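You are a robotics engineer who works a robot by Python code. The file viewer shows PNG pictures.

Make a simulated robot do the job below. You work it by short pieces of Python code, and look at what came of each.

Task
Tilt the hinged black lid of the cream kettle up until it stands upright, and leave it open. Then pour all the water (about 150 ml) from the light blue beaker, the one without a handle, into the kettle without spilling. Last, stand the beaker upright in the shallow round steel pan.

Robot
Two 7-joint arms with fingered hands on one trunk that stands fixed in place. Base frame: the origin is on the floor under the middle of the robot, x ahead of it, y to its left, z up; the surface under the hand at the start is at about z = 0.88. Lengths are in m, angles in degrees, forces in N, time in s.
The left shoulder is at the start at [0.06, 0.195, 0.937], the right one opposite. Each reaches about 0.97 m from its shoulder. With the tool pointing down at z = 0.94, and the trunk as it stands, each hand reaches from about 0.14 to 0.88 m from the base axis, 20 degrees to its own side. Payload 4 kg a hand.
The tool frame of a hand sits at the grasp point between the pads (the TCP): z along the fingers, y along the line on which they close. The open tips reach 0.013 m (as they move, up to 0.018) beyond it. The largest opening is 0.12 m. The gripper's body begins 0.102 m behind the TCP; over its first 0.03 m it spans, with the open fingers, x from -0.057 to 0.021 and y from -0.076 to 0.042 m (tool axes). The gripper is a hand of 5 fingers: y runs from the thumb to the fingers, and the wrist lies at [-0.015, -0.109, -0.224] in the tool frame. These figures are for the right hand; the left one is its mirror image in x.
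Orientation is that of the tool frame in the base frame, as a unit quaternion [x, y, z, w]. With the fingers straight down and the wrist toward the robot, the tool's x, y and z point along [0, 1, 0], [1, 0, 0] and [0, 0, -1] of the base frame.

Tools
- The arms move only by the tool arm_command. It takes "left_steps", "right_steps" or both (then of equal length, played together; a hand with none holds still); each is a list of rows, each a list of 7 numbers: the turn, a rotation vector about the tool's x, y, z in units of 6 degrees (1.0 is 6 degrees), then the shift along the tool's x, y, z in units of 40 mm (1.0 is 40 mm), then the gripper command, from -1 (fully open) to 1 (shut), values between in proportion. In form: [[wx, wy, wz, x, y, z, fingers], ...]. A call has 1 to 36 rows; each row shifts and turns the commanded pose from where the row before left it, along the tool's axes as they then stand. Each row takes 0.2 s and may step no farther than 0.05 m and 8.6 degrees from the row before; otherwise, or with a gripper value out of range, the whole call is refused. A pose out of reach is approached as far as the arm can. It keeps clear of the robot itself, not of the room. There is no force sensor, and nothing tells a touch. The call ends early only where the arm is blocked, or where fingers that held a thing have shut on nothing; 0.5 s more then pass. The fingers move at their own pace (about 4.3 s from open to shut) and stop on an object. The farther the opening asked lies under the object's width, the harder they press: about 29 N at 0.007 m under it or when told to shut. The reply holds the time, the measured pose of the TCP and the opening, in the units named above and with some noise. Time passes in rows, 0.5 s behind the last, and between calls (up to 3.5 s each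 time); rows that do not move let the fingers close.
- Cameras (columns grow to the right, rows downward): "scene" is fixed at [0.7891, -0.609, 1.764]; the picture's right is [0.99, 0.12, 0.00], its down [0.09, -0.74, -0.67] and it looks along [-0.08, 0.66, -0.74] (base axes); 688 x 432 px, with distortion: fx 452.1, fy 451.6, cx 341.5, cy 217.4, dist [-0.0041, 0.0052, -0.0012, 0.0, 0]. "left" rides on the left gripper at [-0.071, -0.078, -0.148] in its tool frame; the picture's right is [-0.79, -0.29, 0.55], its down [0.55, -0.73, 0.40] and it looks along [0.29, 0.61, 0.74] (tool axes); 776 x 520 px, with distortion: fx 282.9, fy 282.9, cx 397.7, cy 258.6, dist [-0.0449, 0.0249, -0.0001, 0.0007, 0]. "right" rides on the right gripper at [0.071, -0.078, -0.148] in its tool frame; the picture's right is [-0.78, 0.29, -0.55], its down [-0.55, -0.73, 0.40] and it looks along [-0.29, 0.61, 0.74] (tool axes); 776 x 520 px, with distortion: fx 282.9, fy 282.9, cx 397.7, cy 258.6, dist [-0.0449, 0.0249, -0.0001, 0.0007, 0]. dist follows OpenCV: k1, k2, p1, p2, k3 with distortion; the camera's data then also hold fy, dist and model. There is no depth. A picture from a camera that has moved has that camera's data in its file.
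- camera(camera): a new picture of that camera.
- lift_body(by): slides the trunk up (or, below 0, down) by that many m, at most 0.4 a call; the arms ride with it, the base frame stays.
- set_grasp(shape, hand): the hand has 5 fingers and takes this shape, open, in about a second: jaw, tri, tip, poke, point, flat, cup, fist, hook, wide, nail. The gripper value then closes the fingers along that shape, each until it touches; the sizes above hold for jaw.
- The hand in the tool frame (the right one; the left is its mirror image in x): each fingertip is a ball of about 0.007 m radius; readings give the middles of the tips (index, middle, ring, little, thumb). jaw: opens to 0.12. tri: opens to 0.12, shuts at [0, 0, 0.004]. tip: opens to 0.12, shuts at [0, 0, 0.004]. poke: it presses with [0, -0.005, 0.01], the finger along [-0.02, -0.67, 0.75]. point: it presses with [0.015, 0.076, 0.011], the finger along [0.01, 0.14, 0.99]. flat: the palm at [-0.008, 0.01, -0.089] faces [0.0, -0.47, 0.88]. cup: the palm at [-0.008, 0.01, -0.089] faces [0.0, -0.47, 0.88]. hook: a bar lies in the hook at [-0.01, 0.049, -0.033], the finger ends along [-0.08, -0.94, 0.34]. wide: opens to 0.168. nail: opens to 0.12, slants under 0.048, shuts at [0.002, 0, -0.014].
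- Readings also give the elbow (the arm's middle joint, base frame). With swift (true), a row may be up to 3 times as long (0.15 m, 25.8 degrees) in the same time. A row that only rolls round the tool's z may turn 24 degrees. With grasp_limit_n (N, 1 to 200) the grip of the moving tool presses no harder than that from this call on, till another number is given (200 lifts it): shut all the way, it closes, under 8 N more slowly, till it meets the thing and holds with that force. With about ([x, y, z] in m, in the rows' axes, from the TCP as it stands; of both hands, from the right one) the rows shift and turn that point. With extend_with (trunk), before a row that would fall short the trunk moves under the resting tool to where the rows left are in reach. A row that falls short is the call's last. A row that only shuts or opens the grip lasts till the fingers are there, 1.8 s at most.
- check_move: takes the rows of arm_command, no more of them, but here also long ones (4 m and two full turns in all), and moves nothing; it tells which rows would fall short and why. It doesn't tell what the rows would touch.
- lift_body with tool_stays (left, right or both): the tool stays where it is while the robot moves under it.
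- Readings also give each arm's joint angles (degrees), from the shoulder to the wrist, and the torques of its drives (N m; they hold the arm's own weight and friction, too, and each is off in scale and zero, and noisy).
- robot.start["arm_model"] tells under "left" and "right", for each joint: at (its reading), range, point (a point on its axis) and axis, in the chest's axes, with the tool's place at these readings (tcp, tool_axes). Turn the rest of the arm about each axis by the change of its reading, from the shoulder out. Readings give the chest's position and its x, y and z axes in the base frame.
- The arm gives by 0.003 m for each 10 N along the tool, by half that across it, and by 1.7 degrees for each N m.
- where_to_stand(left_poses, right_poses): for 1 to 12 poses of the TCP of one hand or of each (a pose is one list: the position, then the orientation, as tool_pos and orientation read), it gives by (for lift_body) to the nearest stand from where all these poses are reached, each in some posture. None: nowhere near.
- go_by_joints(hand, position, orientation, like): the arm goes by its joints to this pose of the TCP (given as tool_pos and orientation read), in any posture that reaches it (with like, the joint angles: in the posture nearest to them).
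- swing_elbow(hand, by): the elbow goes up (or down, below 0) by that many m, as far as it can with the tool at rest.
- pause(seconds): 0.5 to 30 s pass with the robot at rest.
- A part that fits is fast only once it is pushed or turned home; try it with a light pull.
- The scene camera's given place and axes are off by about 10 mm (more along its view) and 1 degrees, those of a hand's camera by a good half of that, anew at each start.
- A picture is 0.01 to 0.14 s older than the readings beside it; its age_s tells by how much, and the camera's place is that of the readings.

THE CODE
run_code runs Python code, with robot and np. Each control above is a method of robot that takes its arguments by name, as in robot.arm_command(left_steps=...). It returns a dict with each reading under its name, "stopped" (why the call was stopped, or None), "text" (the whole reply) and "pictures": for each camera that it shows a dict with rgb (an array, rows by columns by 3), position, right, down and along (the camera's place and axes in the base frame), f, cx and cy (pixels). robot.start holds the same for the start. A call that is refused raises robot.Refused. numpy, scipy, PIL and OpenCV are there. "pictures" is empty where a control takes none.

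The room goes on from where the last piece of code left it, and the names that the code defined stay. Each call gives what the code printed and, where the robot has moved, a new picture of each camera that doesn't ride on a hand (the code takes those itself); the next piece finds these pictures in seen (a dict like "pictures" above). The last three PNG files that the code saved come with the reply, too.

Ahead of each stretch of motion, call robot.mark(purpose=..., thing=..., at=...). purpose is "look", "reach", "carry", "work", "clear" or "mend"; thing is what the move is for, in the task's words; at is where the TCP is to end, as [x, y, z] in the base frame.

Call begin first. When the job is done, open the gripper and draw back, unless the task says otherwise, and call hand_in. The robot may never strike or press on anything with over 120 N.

Request:
begin()

```text
The code runs in /workdir/runs/start0.
t: 0.0
left_tool_pos: [0.5325, 0.1881, 1.314]
left_orientation: [0.707, 0.707, -0.001, 0.0]
left_width: 0.1197
left_shape: jaw
left_fingertips: [[-0.0057, 0.0677, 0.0051], [0.0111, 0.0663, 0.0049], [0.0284, 0.0677, -0.0004], [0.0426, 0.0685, -0.0179], [-0.0003, -0.0668, 0.003]]
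left_joint angles: [-26.9, 16.7, 15.4, 44.2, -41.6, 96.6, 20.5]
left_joint torques: [-4.8, -7.61, 1.98, -3.53, -0.85, -0.97, 0.03]
left_elbow: [0.1788, 0.2423, 1.2687]
right_tool_pos: [0.4553, -0.1813, 1.3646]
right_orientation: [0.707, 0.708, 0.0, 0.0]
right_width: 0.1198
right_shape: jaw
right_fingertips: [[0.0056, 0.0669, 0.0055], [-0.0106, 0.0671, 0.0049], [-0.028, 0.068, 0.0005], [-0.0429, 0.069, -0.0178], [0.0001, -0.067, 0.0022]]
right_joint angles: [-32.4, 15.5, 23.8, 37.1, -50.6, 109.4, 22.2]
right_joint torques: [-4.01, -7.87, 1.77, -4.29, -0.88, -0.98, 0.0]
right_elbow: [0.159, -0.2321, 1.2746]
trunk travel left (down, up): [-0.359, 0.231]
chest position: [0.0007, 0.0003, 0.937]
chest axes: [[1.0, 0.0, -0.0014], [0.0, 1.0, 0.0], [0.0014, 0.0, 1.0]]
at 0 s; pictures: scene
```

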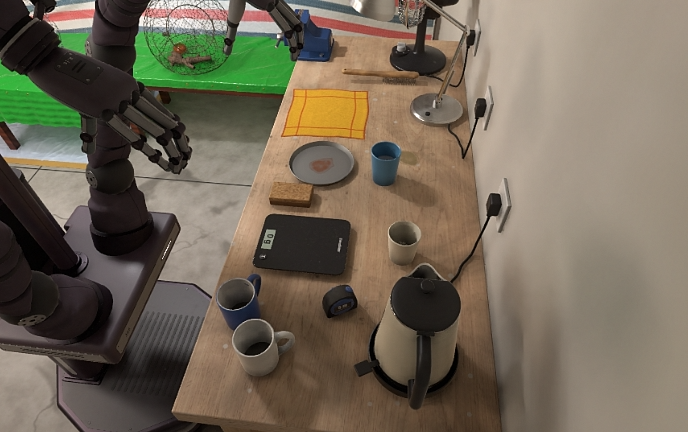

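```python
from PIL import Image
import cv2, json
print({k:(v if k not in('pictures','text') else None) for k,v in robot.start.items()})
P={}
for c in ['scene','left','right']:
    r=robot.camera(camera=c)
    P[c]=r['pictures'][c]
    print(c,{k:v for k,v in P[c].items() if k!='rgb'})
    im=Image.fromarray(P[c]['rgb']); im.resize((im.width*2,im.height*2),Image.LANCZOS).save(c+'.png')
```

```text
{'stopped': None, 'text': None, 't': 0.0, 'left_tool_pos': [0.5325, 0.1881, 1.314], 'left_orientation': [0.707, 0.707, -0.001, 0.0], 'left_width': 0.1197, 'left_shape': 'jaw', 'left_fingertips': [[-0.0057, 0.0677, 0.0051], [0.0111, 0.0663, 0.0049], [0.0284, 0.0677, -0.0004], [0.0426, 0.0685, -0.0179], [-0.0003, -0.0668, 0.003]], 'left_joint angles': [-26.9, 16.7, 15.4, 44.2, -41.6, 96.6, 20.5], 'left_joint torques': [-4.8, -7.61, 1.98, -3.53, -0.85, -0.97, 0.03], 'left_elbow': [0.1788, 0.2423, 1.2687], 'right_tool_pos': [0.4553, -0.1813, 1.3646], 'right_orientation': [0.707, 0.708, 0.0, 0.0], 'right_width': 0.1198, 'right_shape': 'jaw', 'right_fingertips': [[0.0056, 0.0669, 0.0055], [-0.0106, 0.0671, 0.0049], [-0.028, 0.068, 0.0005], [-0.0429, 0.069, -0.0178], [0.0001, -0.067, 0.0022]], 'right_joint angles': [-32.4, 15.5, 23.8, 37.1, -50.6, 109.4, 22.2], 'right_joint torques': [-4.01, -7.87, 1.77, -4.29, -0.88, -0.98, 0.0], 'right_elbow': [0.159, -0.2321, 1.2746], 'trunk travel left (down, up)': [-0.359, 0.231], 'chest position': [0.0007, 0.0003, 0.937], 'chest axes': [[1.0, 0.0, -0.0014], [0.0, 1.0, 0.0], [0.0014, 0.0, 1.0]], 'pictures': None, 'arm_model': {'left': {'at': [-26.88, 16.7, 15.4, 44.22, -41.63, 96.57, 20.46], 'range': [[-129.0, 129.0], [-84.0, 118.0], [-147.0, 147.0], [2.0, 147.0], [-164.0, 164.0], [-115.0, 115.0], [-172.0, 172.0]], 'point': [[0.0589, 0.1376, -0.1557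], [0.0587, 0.1946, 0.0004], [0.0857, 0.2164, 0.1002], [0.1751, 0.2406, 0.3319], [0.239, 0.2259, 0.4315], [0.4191, 0.2032, 0.6022], [0.4613, 0.2032, 0.5463]], 'axis': [[-0.0013, 0.3429, 0.9394], [0.4526, 0.8379, -0.3052], [-0.255, -0.2064, -0.9447], [0.6632, 0.6736, -0.3262], [-0.6735, 0.347, -0.6527], [0.2787, 0.937, 0.2105], [-0.6031, 0.0002, 0.7977]], 'slides': [False, False, False, False, False, False, False], 'tcp': [0.528, 0.1882, 0.3787], 'tool_axes': [[0.0, 1.0, -0.0003], [1.0, 0.0, 0.0016], [0.0016, -0.0003, -1.0]]}, 'right': {'at': [-32.43, 15.51, 23.85, 37.09, -50.56, 109.38, 22.15], 'range': [[-129.0, 129.0], [-84.0, 118.0], [-147.0, 147.0], [2.0, 147.0], [-164.0, 164.0], [-115.0, 115.0], [-172.0, 172.0]], 'point': [[0.0589, -0.1377, -0.1558], [0.0587, -0.1947, 0.0004], [0.0824, -0.2154, 0.1013], [0.1576, -0.2317, 0.3386], [0.2031, -0.2214, 0.4484], [0.3421, -0.1959, 0.6535], [0.3844, -0.1959, 0.5977]], 'axis': [[0.0013, 0.3429, -0.9394], [-0.5367, 0.7928, 0.2887], [0.2245, -0.1957, 0.9546], [-0.8197, 0.4918, 0.2936], [0.4968, 0.3555, 0.7917], [-0.3006, 0.9263, -0.2273], [0.6031, -0.0001, -0.7977]], 'slides': [False, False, False, False, False, False, False], 'tcp': [0.4511, -0.1809, 0.43], 'tool_axes': [[0.0002, 1.0, 0.0001], [1.0, -0.0002, 0.0016], [0.0016, 0.0001, -1.0]]}}}
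scene {'position': array([ 0.7891, -0.609 ,  1.764 ]), 'right': array([0.9928, 0.1201, 0.    ]), 'down': array([ 0.0892, -0.7377, -0.6692]), 'along': array([-0.0804,  0.6644, -0.7431]), 'f': 452.1, 'cx': 341.5, 'cy': 217.4, 'fy': 451.6, 'dist': array([-0.0041,  0.0052, -0.0012,  0.    ,  0.    ]), 'model': 'radial', 'age_s': 0.032}
left {'position': array([0.4546, 0.1177, 1.4609]), 'right': array([-0.2912, -0.7857, -0.5458]), 'down': array([-0.7361,  0.5485, -0.3966]), 'along': array([ 0.6109,  0.2864, -0.7381]), 'f': 282.9, 'cx': 397.7, 'cy': 258.6, 'fy': 282.9, 'dist': array([-0.0449,  0.0249, -0.0001,  0.0007,  0.    ]), 'model': 'radial', 'age_s': 0.043}
right {'position': array([ 0.3778, -0.1099,  1.5129]), 'right': array([ 0.2915, -0.7853,  0.5462]), 'down': array([-0.7349, -0.5494, -0.3976]), 'along': array([ 0.6124, -0.2855, -0.7373]), 'f': 282.9, 'cx': 397.7, 'cy': 258.6, 'fy': 282.9, 'dist': array([-0.0449,  0.0249, -0.0001,  0.0007,  0.    ]), 'model': 'radial', 'age_s': 0.048}
at 0 s; pictures: scene.png, left.png, right.png
```

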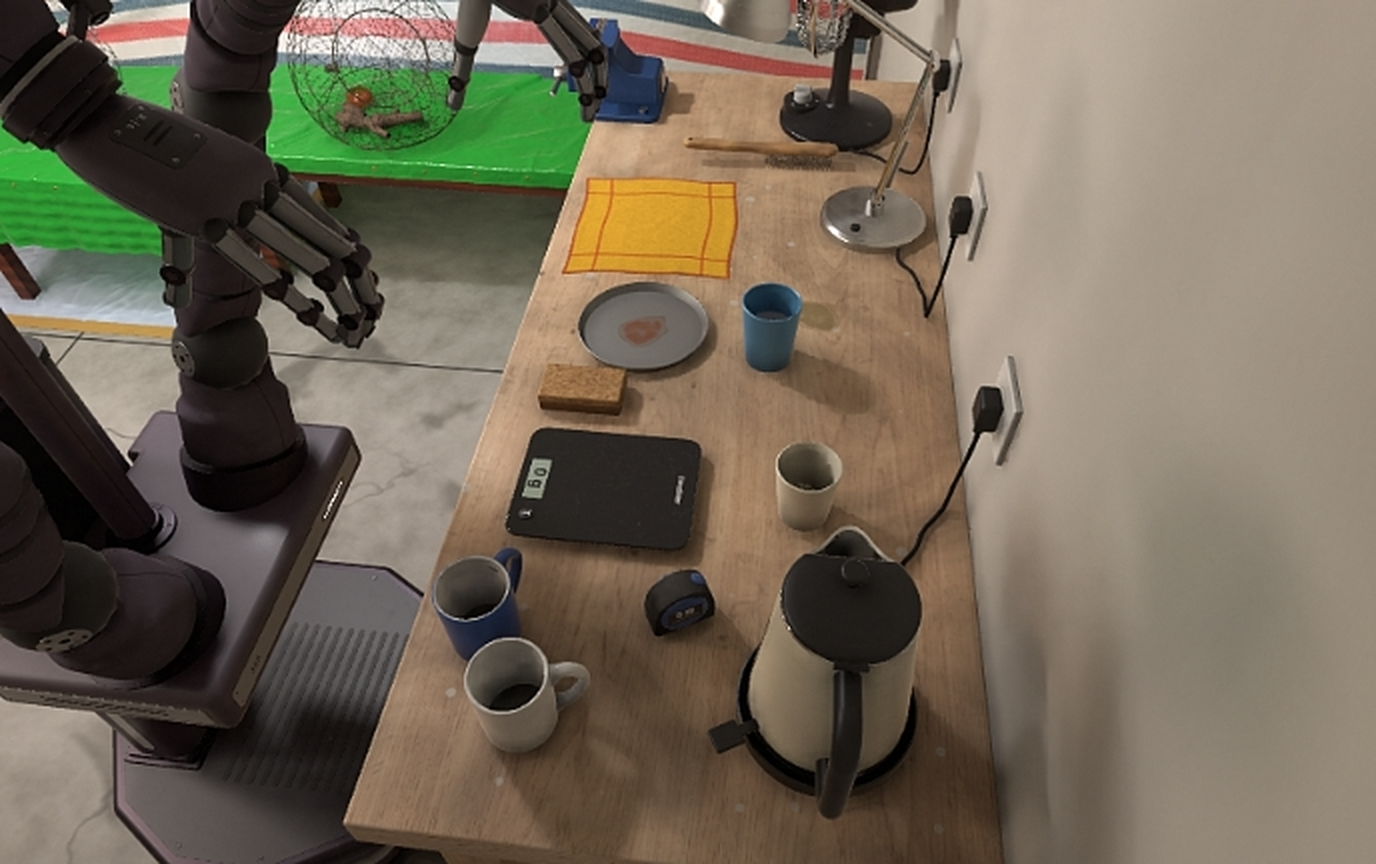

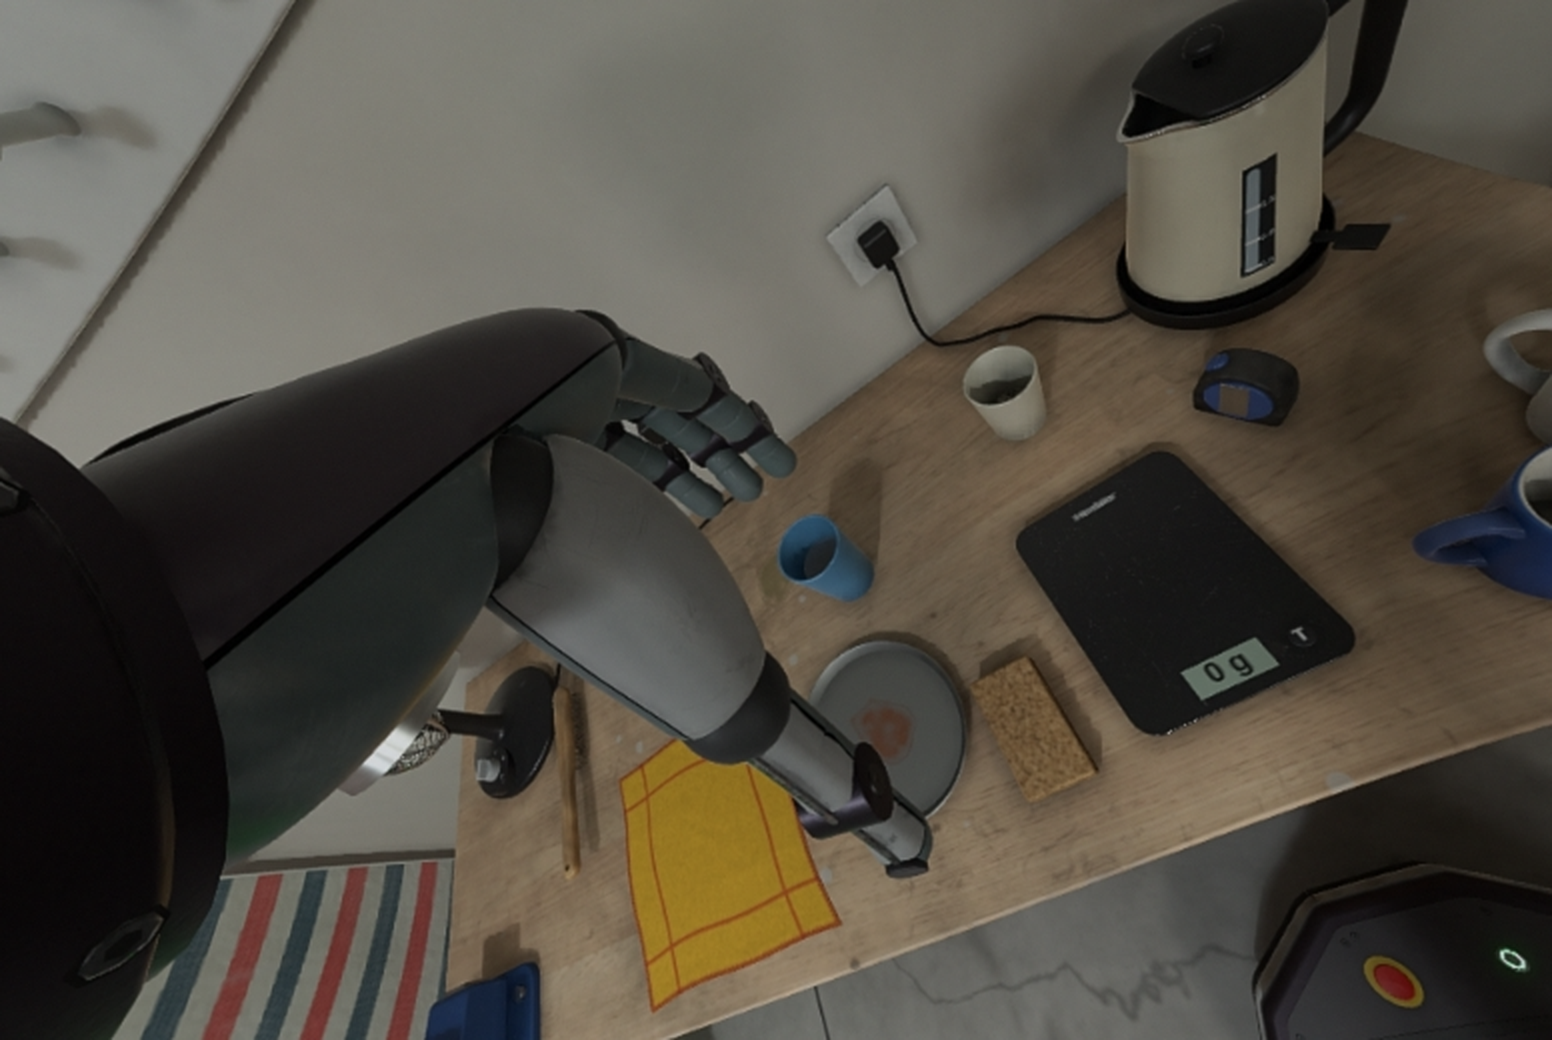

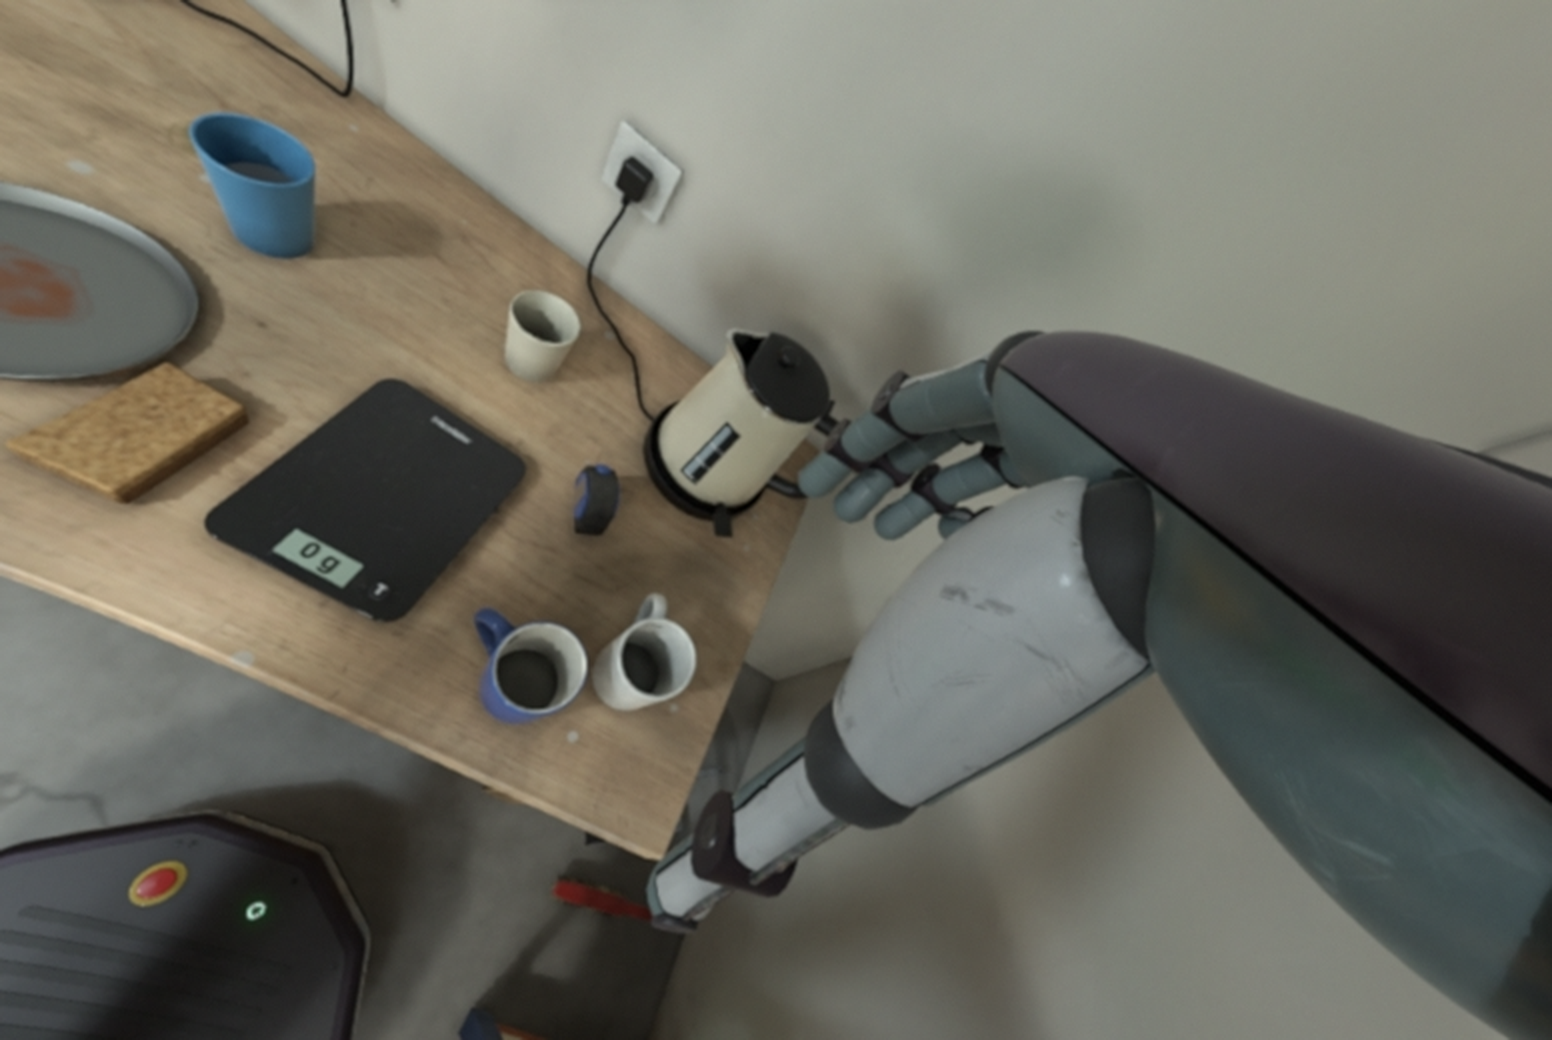

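```python
from scipy.spatial.transform import Rotation as Rot
from scipy.optimize import least_squares
from PIL import ImageDraw
def KD(p): return np.array([[p['f'],0,p['cx']],[0,p.get('fy',p['f']),p['cy']],[0,0,1.]]),np.array(p['dist'],float)
def Rm(p): return np.array([p['right'],p['down'],p['along']],float)
def ray(p,uv):
    K,D=KD(p); n=cv2.undistortPoints(np.array([[uv]],float),K,D)[0,0]
    d=Rm(p).T@np.array([n[0],n[1],1]); return np.array(p['position'],float),d/np.linalg.norm(d)
def proj(p,X):
    K,D=KD(p); X=np.atleast_2d(np.array(X,float)); c=(X-p['position'])@Rm(p).T
    return cv2.projectPoints(c,np.zeros(3),np.zeros(3),K,D)[0][:,0]
def atz(p,uv,z):
    o,d=ray(p,uv); return o+d*(z-o[2])/d[2]
def tri(obs):
    A=np.zeros((3,3));b=np.zeros(3)
    for p,uv in obs:
        o,d=ray(p,uv);M=np.eye(3)-np.outer(d,d);A+=M;b+=M@o
    X=np.linalg.solve(A,b)
    return X,[np.round(proj(p,X)[0]-uv,1) for p,uv in obs]
def crop(p,box,s,name,gamma=1.0,pts=None,grid=10,lines=None):
    a=p['rgb']; a=(255*(a/255.)**gamma).astype(np.uint8)
    im=Image.fromarray(a).crop(box); im=im.resize((im.width*s,im.height*s),Image.BICUBIC)
    d=ImageDraw.Draw(im)
    f=lambda u,v:((u-box[0]+.5)*s,(v-box[1]+.5)*s)
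    if grid:
        for u in range((box[0]//grid+1)*grid,box[2],grid):
            x=f(u,0)[0]; d.line([x,0,x,8],fill=(255,255,0)); d.text((x-8,10),str(u),fill=(255,255,0))
            for v in range((box[1]//grid+1)*grid,box[3],grid):
                x,y=f(u,v); d.ellipse([x-1,y-1,x+1,y+1],fill=(255,255,0))
        for v in range((box[1]//grid+1)*grid,box[3],grid):
            y=f(0,v)[1]; d.line([0,y,8,y],fill=(255,255,0)); d.text((10,y-5),str(v),fill=(255,255,0))
    if pts is not None:
        for q in pts:
            x,y=f(*q); d.ellipse([x-2,y-2,x+2,y+2],fill=(255,0,0))
    if lines is not None:
        for L in lines:
            d.line([f(*q) for q in L],fill=(0,255,0))
    im.save(name)
np.set_printoptions(precision=4,suppress=True)
crop(P['scene'],(345,250,485,420),7,'a.png',0.6)
crop(P['left'],(545,0,715,170),7,'b.png',0.5)
crop(P['right'],(310,150,440,280),9,'c.png',0.6)
```

```text
at 0 s; pictures: a.png, b.png, c.png
```

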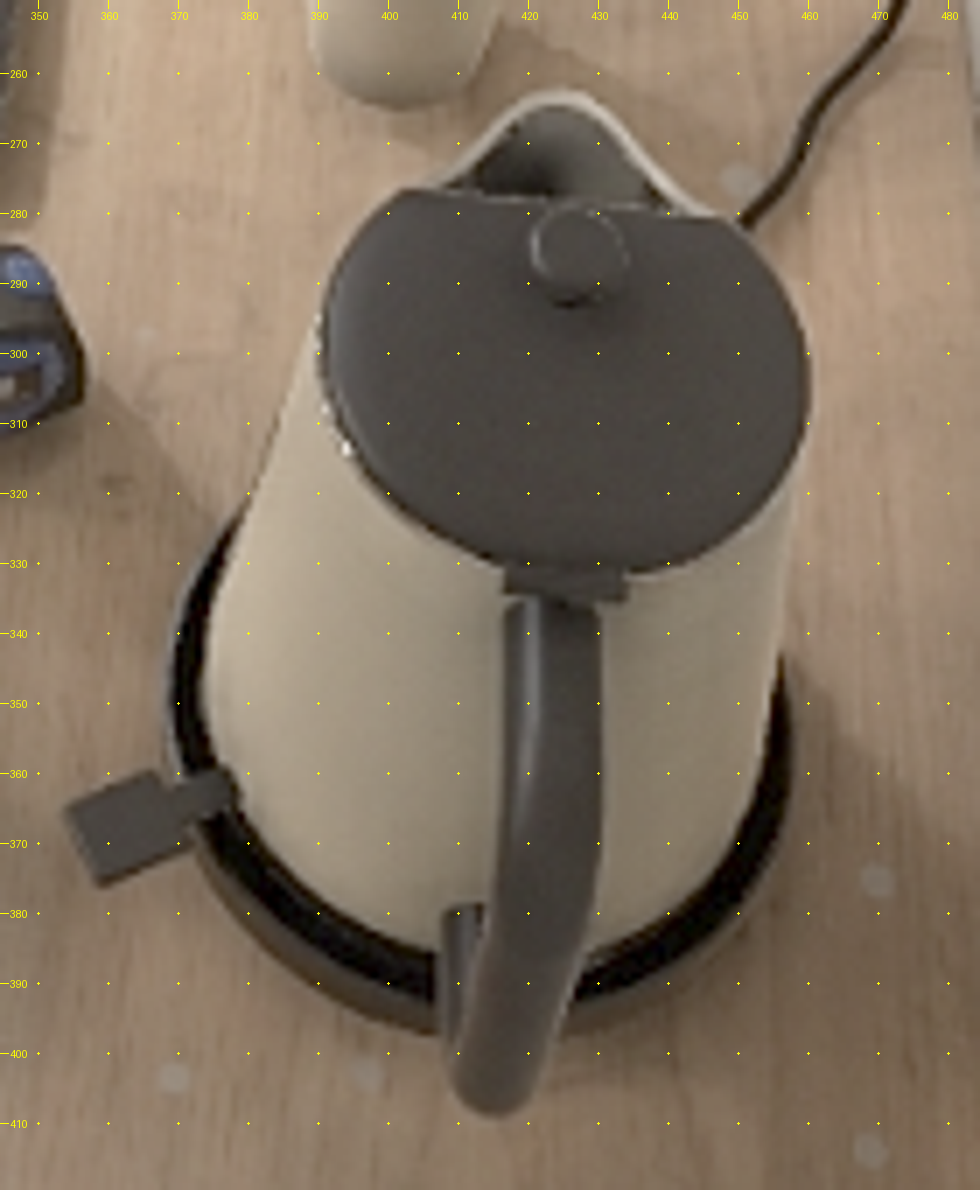

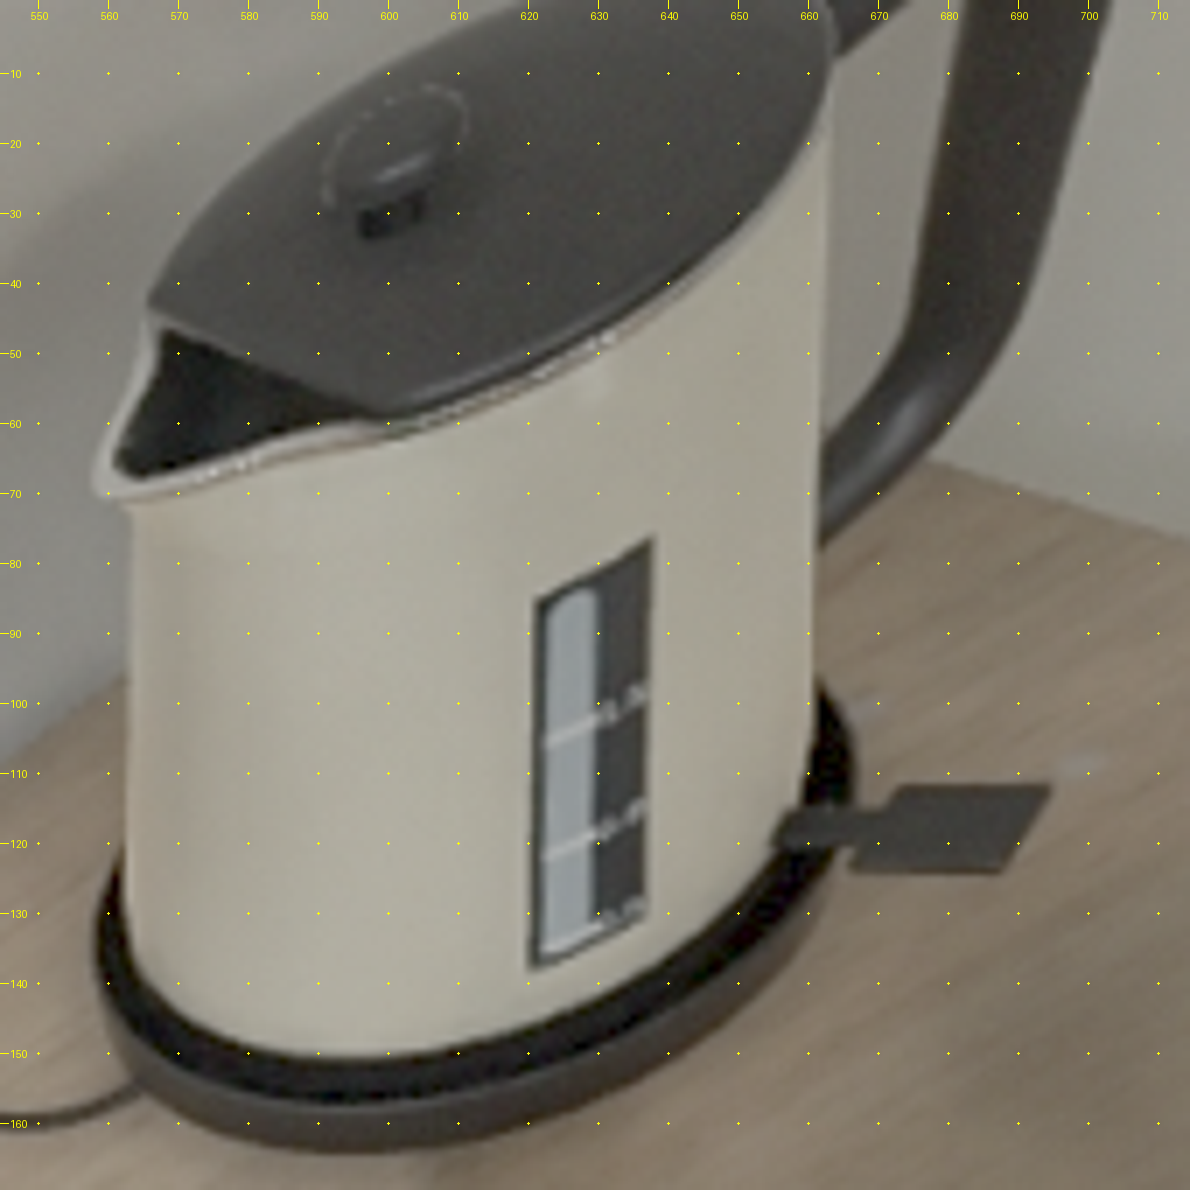

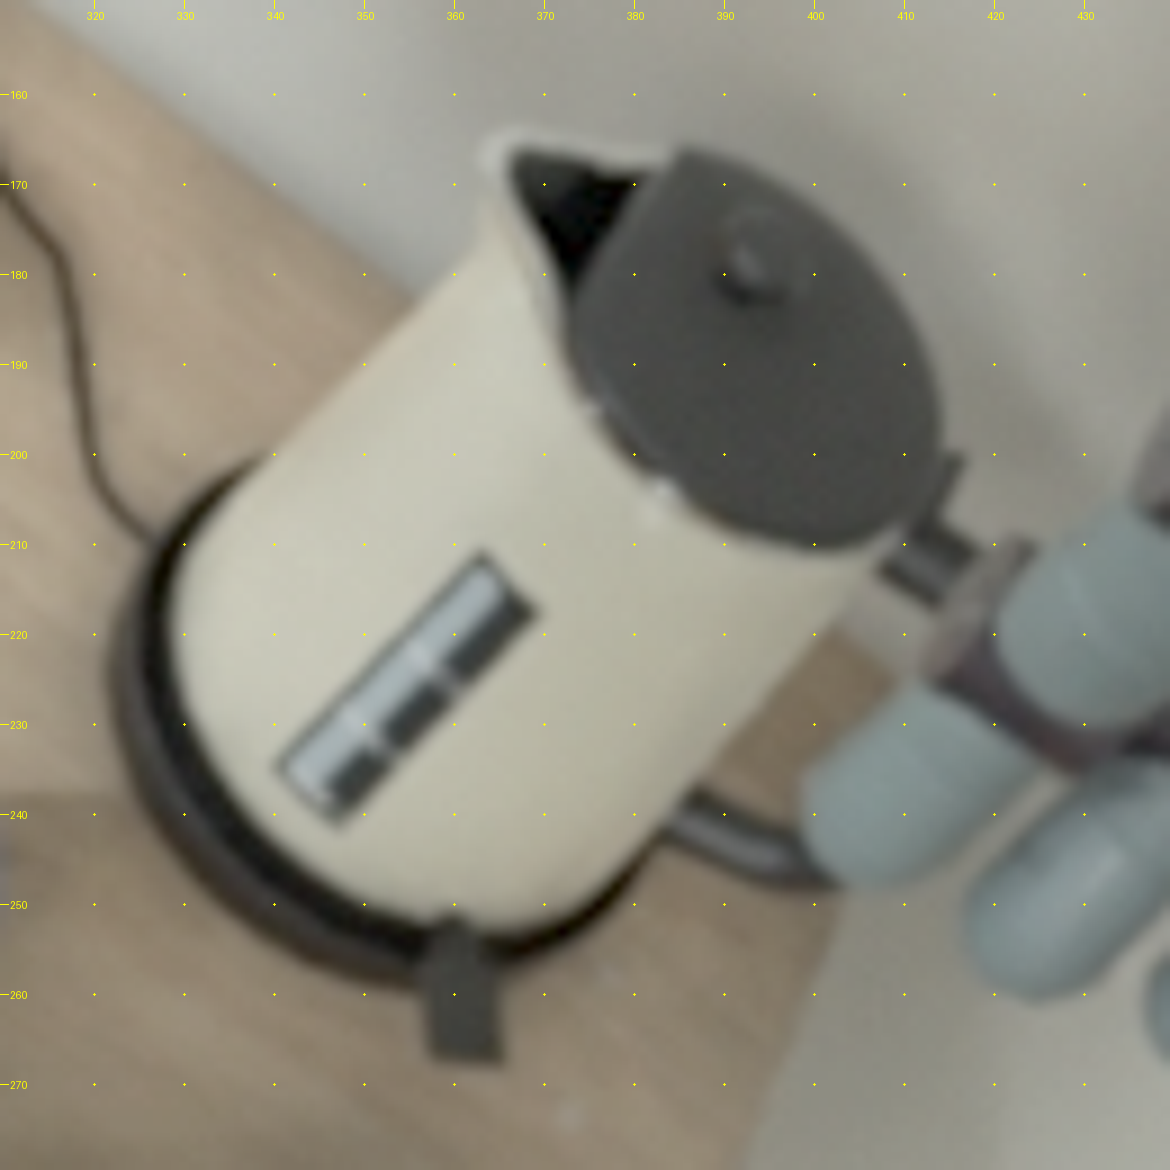

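```python
S,L,R_=P['scene'],P['left'],P['right']
F={'knob':((427.2,285.3),(600.8,21),(394,177)),
'lidc_near':((401.5,276.7),(599.5,58.5),(372.5,185)),
'lidc_far':((448.5,280.7),(565.7,43),(385.3,166)),
'spout':((424.7,262.7),(558.5,69.8),(363.3,165.3)),
'sw1':((353.6,365),(687.5,124),(357.3,267.3)),
'sw2':((359,376.3),(695,111.7),(365.7,267.7))}
for k,v in F.items(): print(k,*tri(list(zip((S,L,R_),v))))
crop(P['scene'],(235,130,435,290),6,'a.png',0.8)
crop(P['left'],(470,160,700,410),5,'b.png',0.6)
crop(P['right'],(0,130,310,345),4,'c.png',0.8)
```

```text
knob [ 0.8745 -0.1833  1.1363] [array([-3. ,  1.2]), array([-5.1,  3.1]), array([ 2.2, -0.2])]
lidc_near [ 0.835  -0.1549  1.1148] [array([-2. ,  0.6]), array([-3.6,  2.1]), array([1.7, 0. ])]
lidc_far [ 0.9136 -0.1567  1.1157] [array([-2.9,  1.7]), array([-3.6,  2. ]), array([ 1.8, -0.7])]
spout [ 0.8747 -0.1179  1.111 ] [array([-2.4,  0.8]), array([-3.2,  2.9]), array([ 2.5, -0.5])]
sw1 [ 0.7632 -0.2459  0.9409] [array([-2.6,  0.4]), array([-4.2,  3.4]), array([ 2.6, -1. ])]
sw2 [ 0.7756 -0.2662  0.9412] [array([-2.6,  0.2]), array([-4.8,  3.8]), array([ 2.7, -0.8])]
at 0 s; pictures: a.png, b.png, c.png
```

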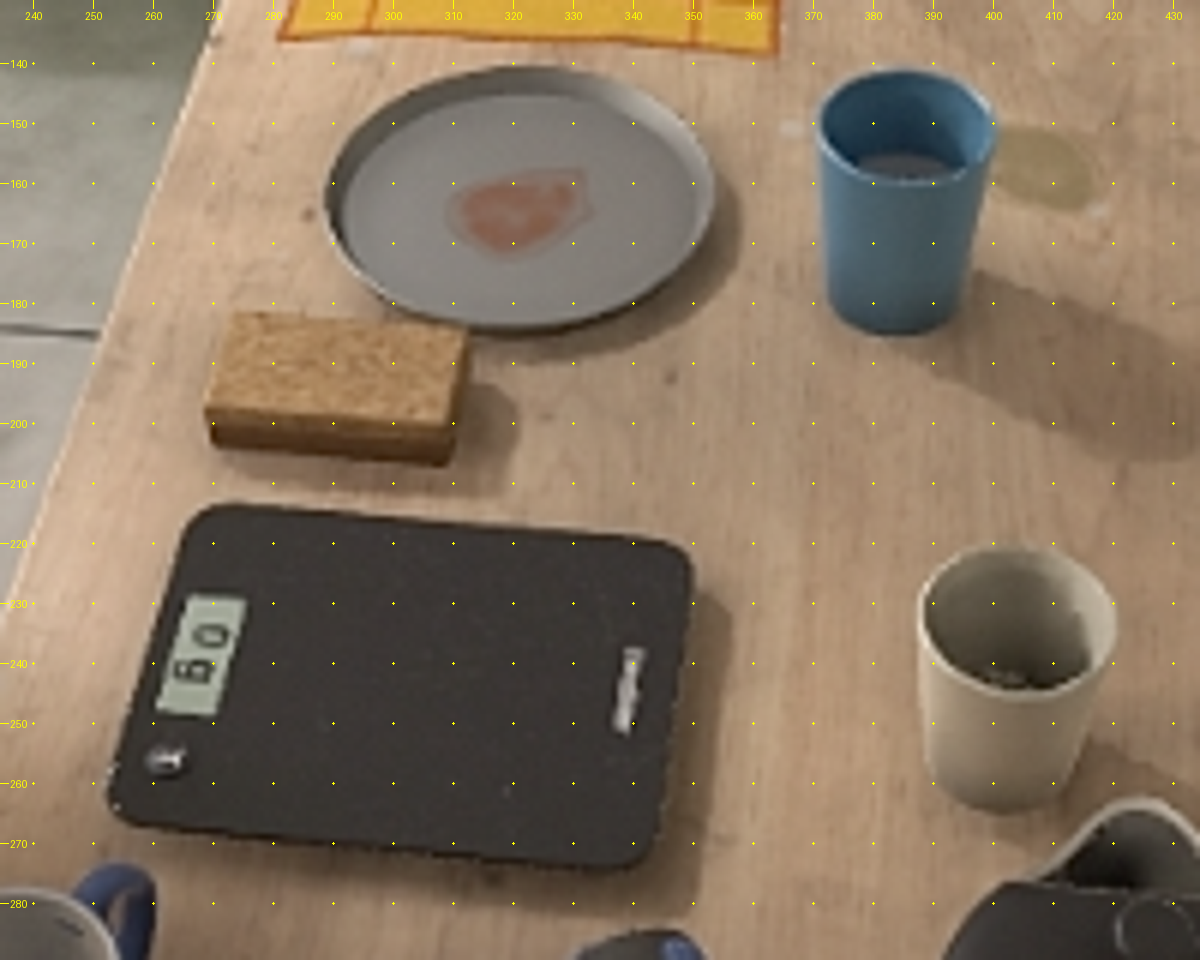

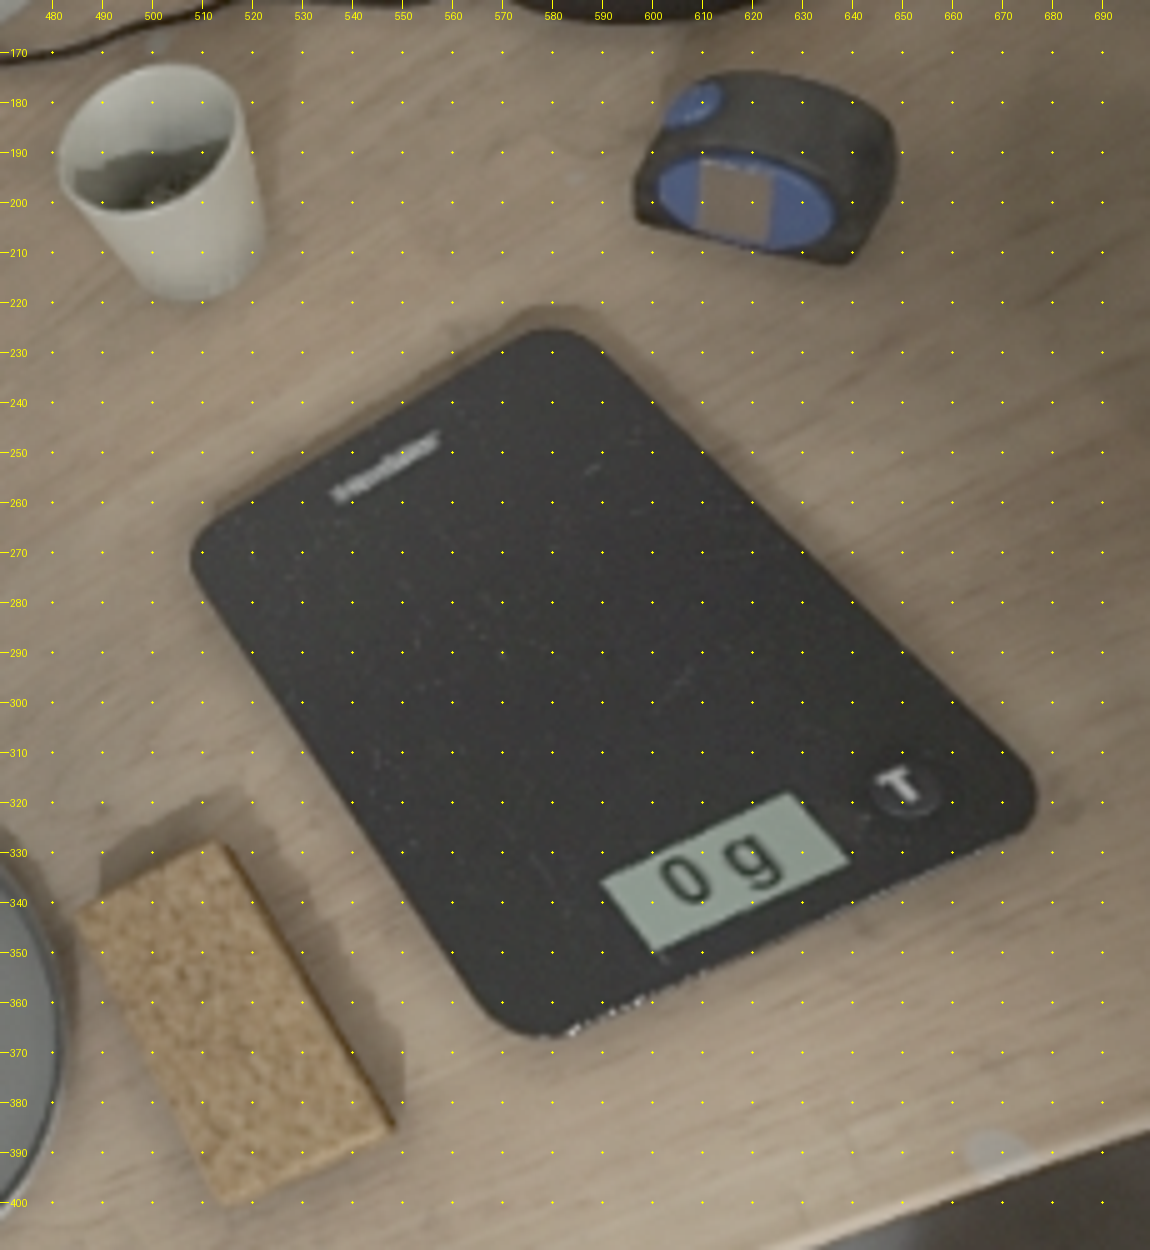

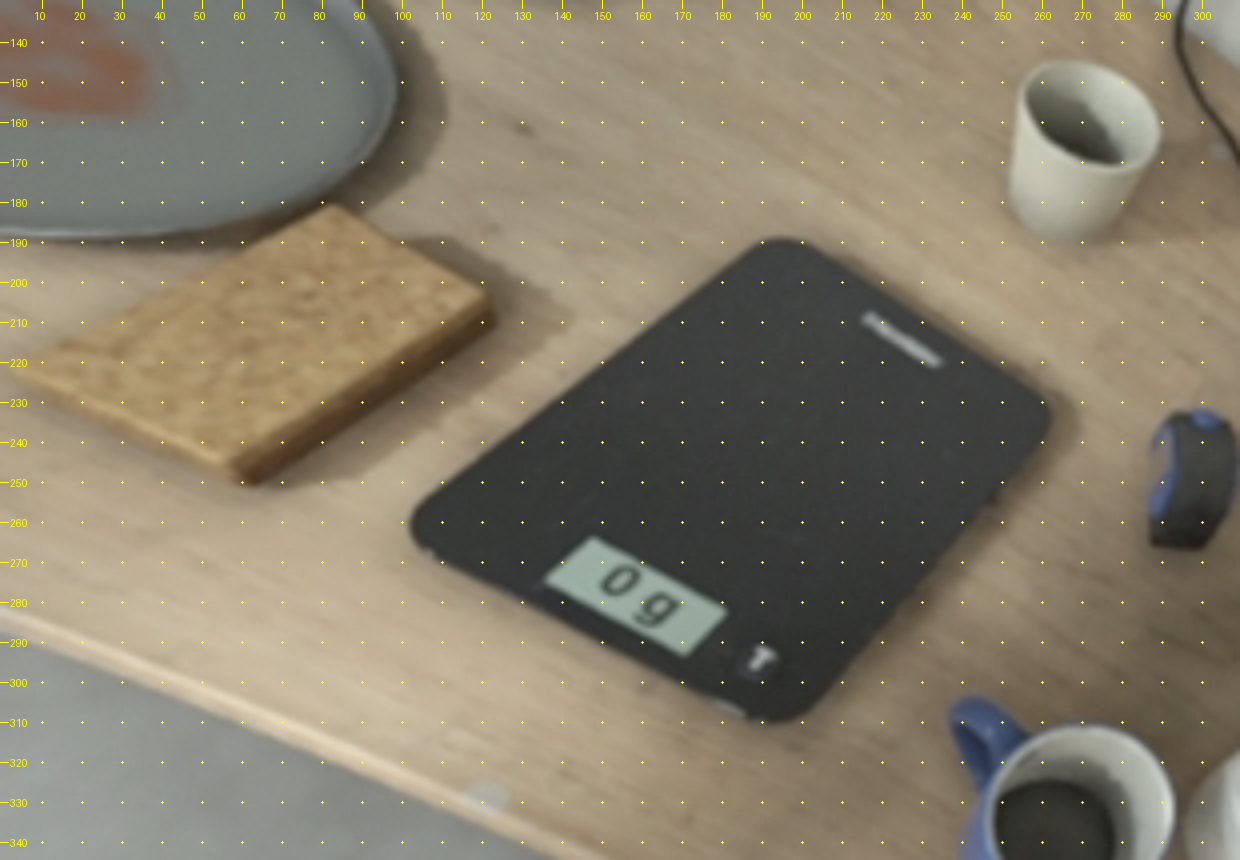

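```python
def multi(items,name):
    ims=[]
    for it in items:
        crop(*it[:3],'t.png',*it[3:]); ims.append(Image.open('t.png').copy())
    W=sum(i.width for i in ims);H=max(i.height for i in ims)
    o=Image.new('RGB',(W,H));x=0
    for i in ims: o.paste(i,(x,0));x+=i.width
    import os; os.remove('t.png')
    o.save(name)
multi([(S,(470,165,530,245),8,0.8),(L,(400,80,470,155),8,0.6),(R_,(290,50,350,120),8,0.8)],'a.png')
multi([(S,(70,90,210,185),6,0.5),(S,(210,0,320,75),6,0.5)],'b.png')
multi([(L,(320,190,480,330),6,0.5),(R_,(80,45,170,140),7,0.8)],'c.png')
```

```text
at 0 s; pictures: a.png, b.png, c.png
```

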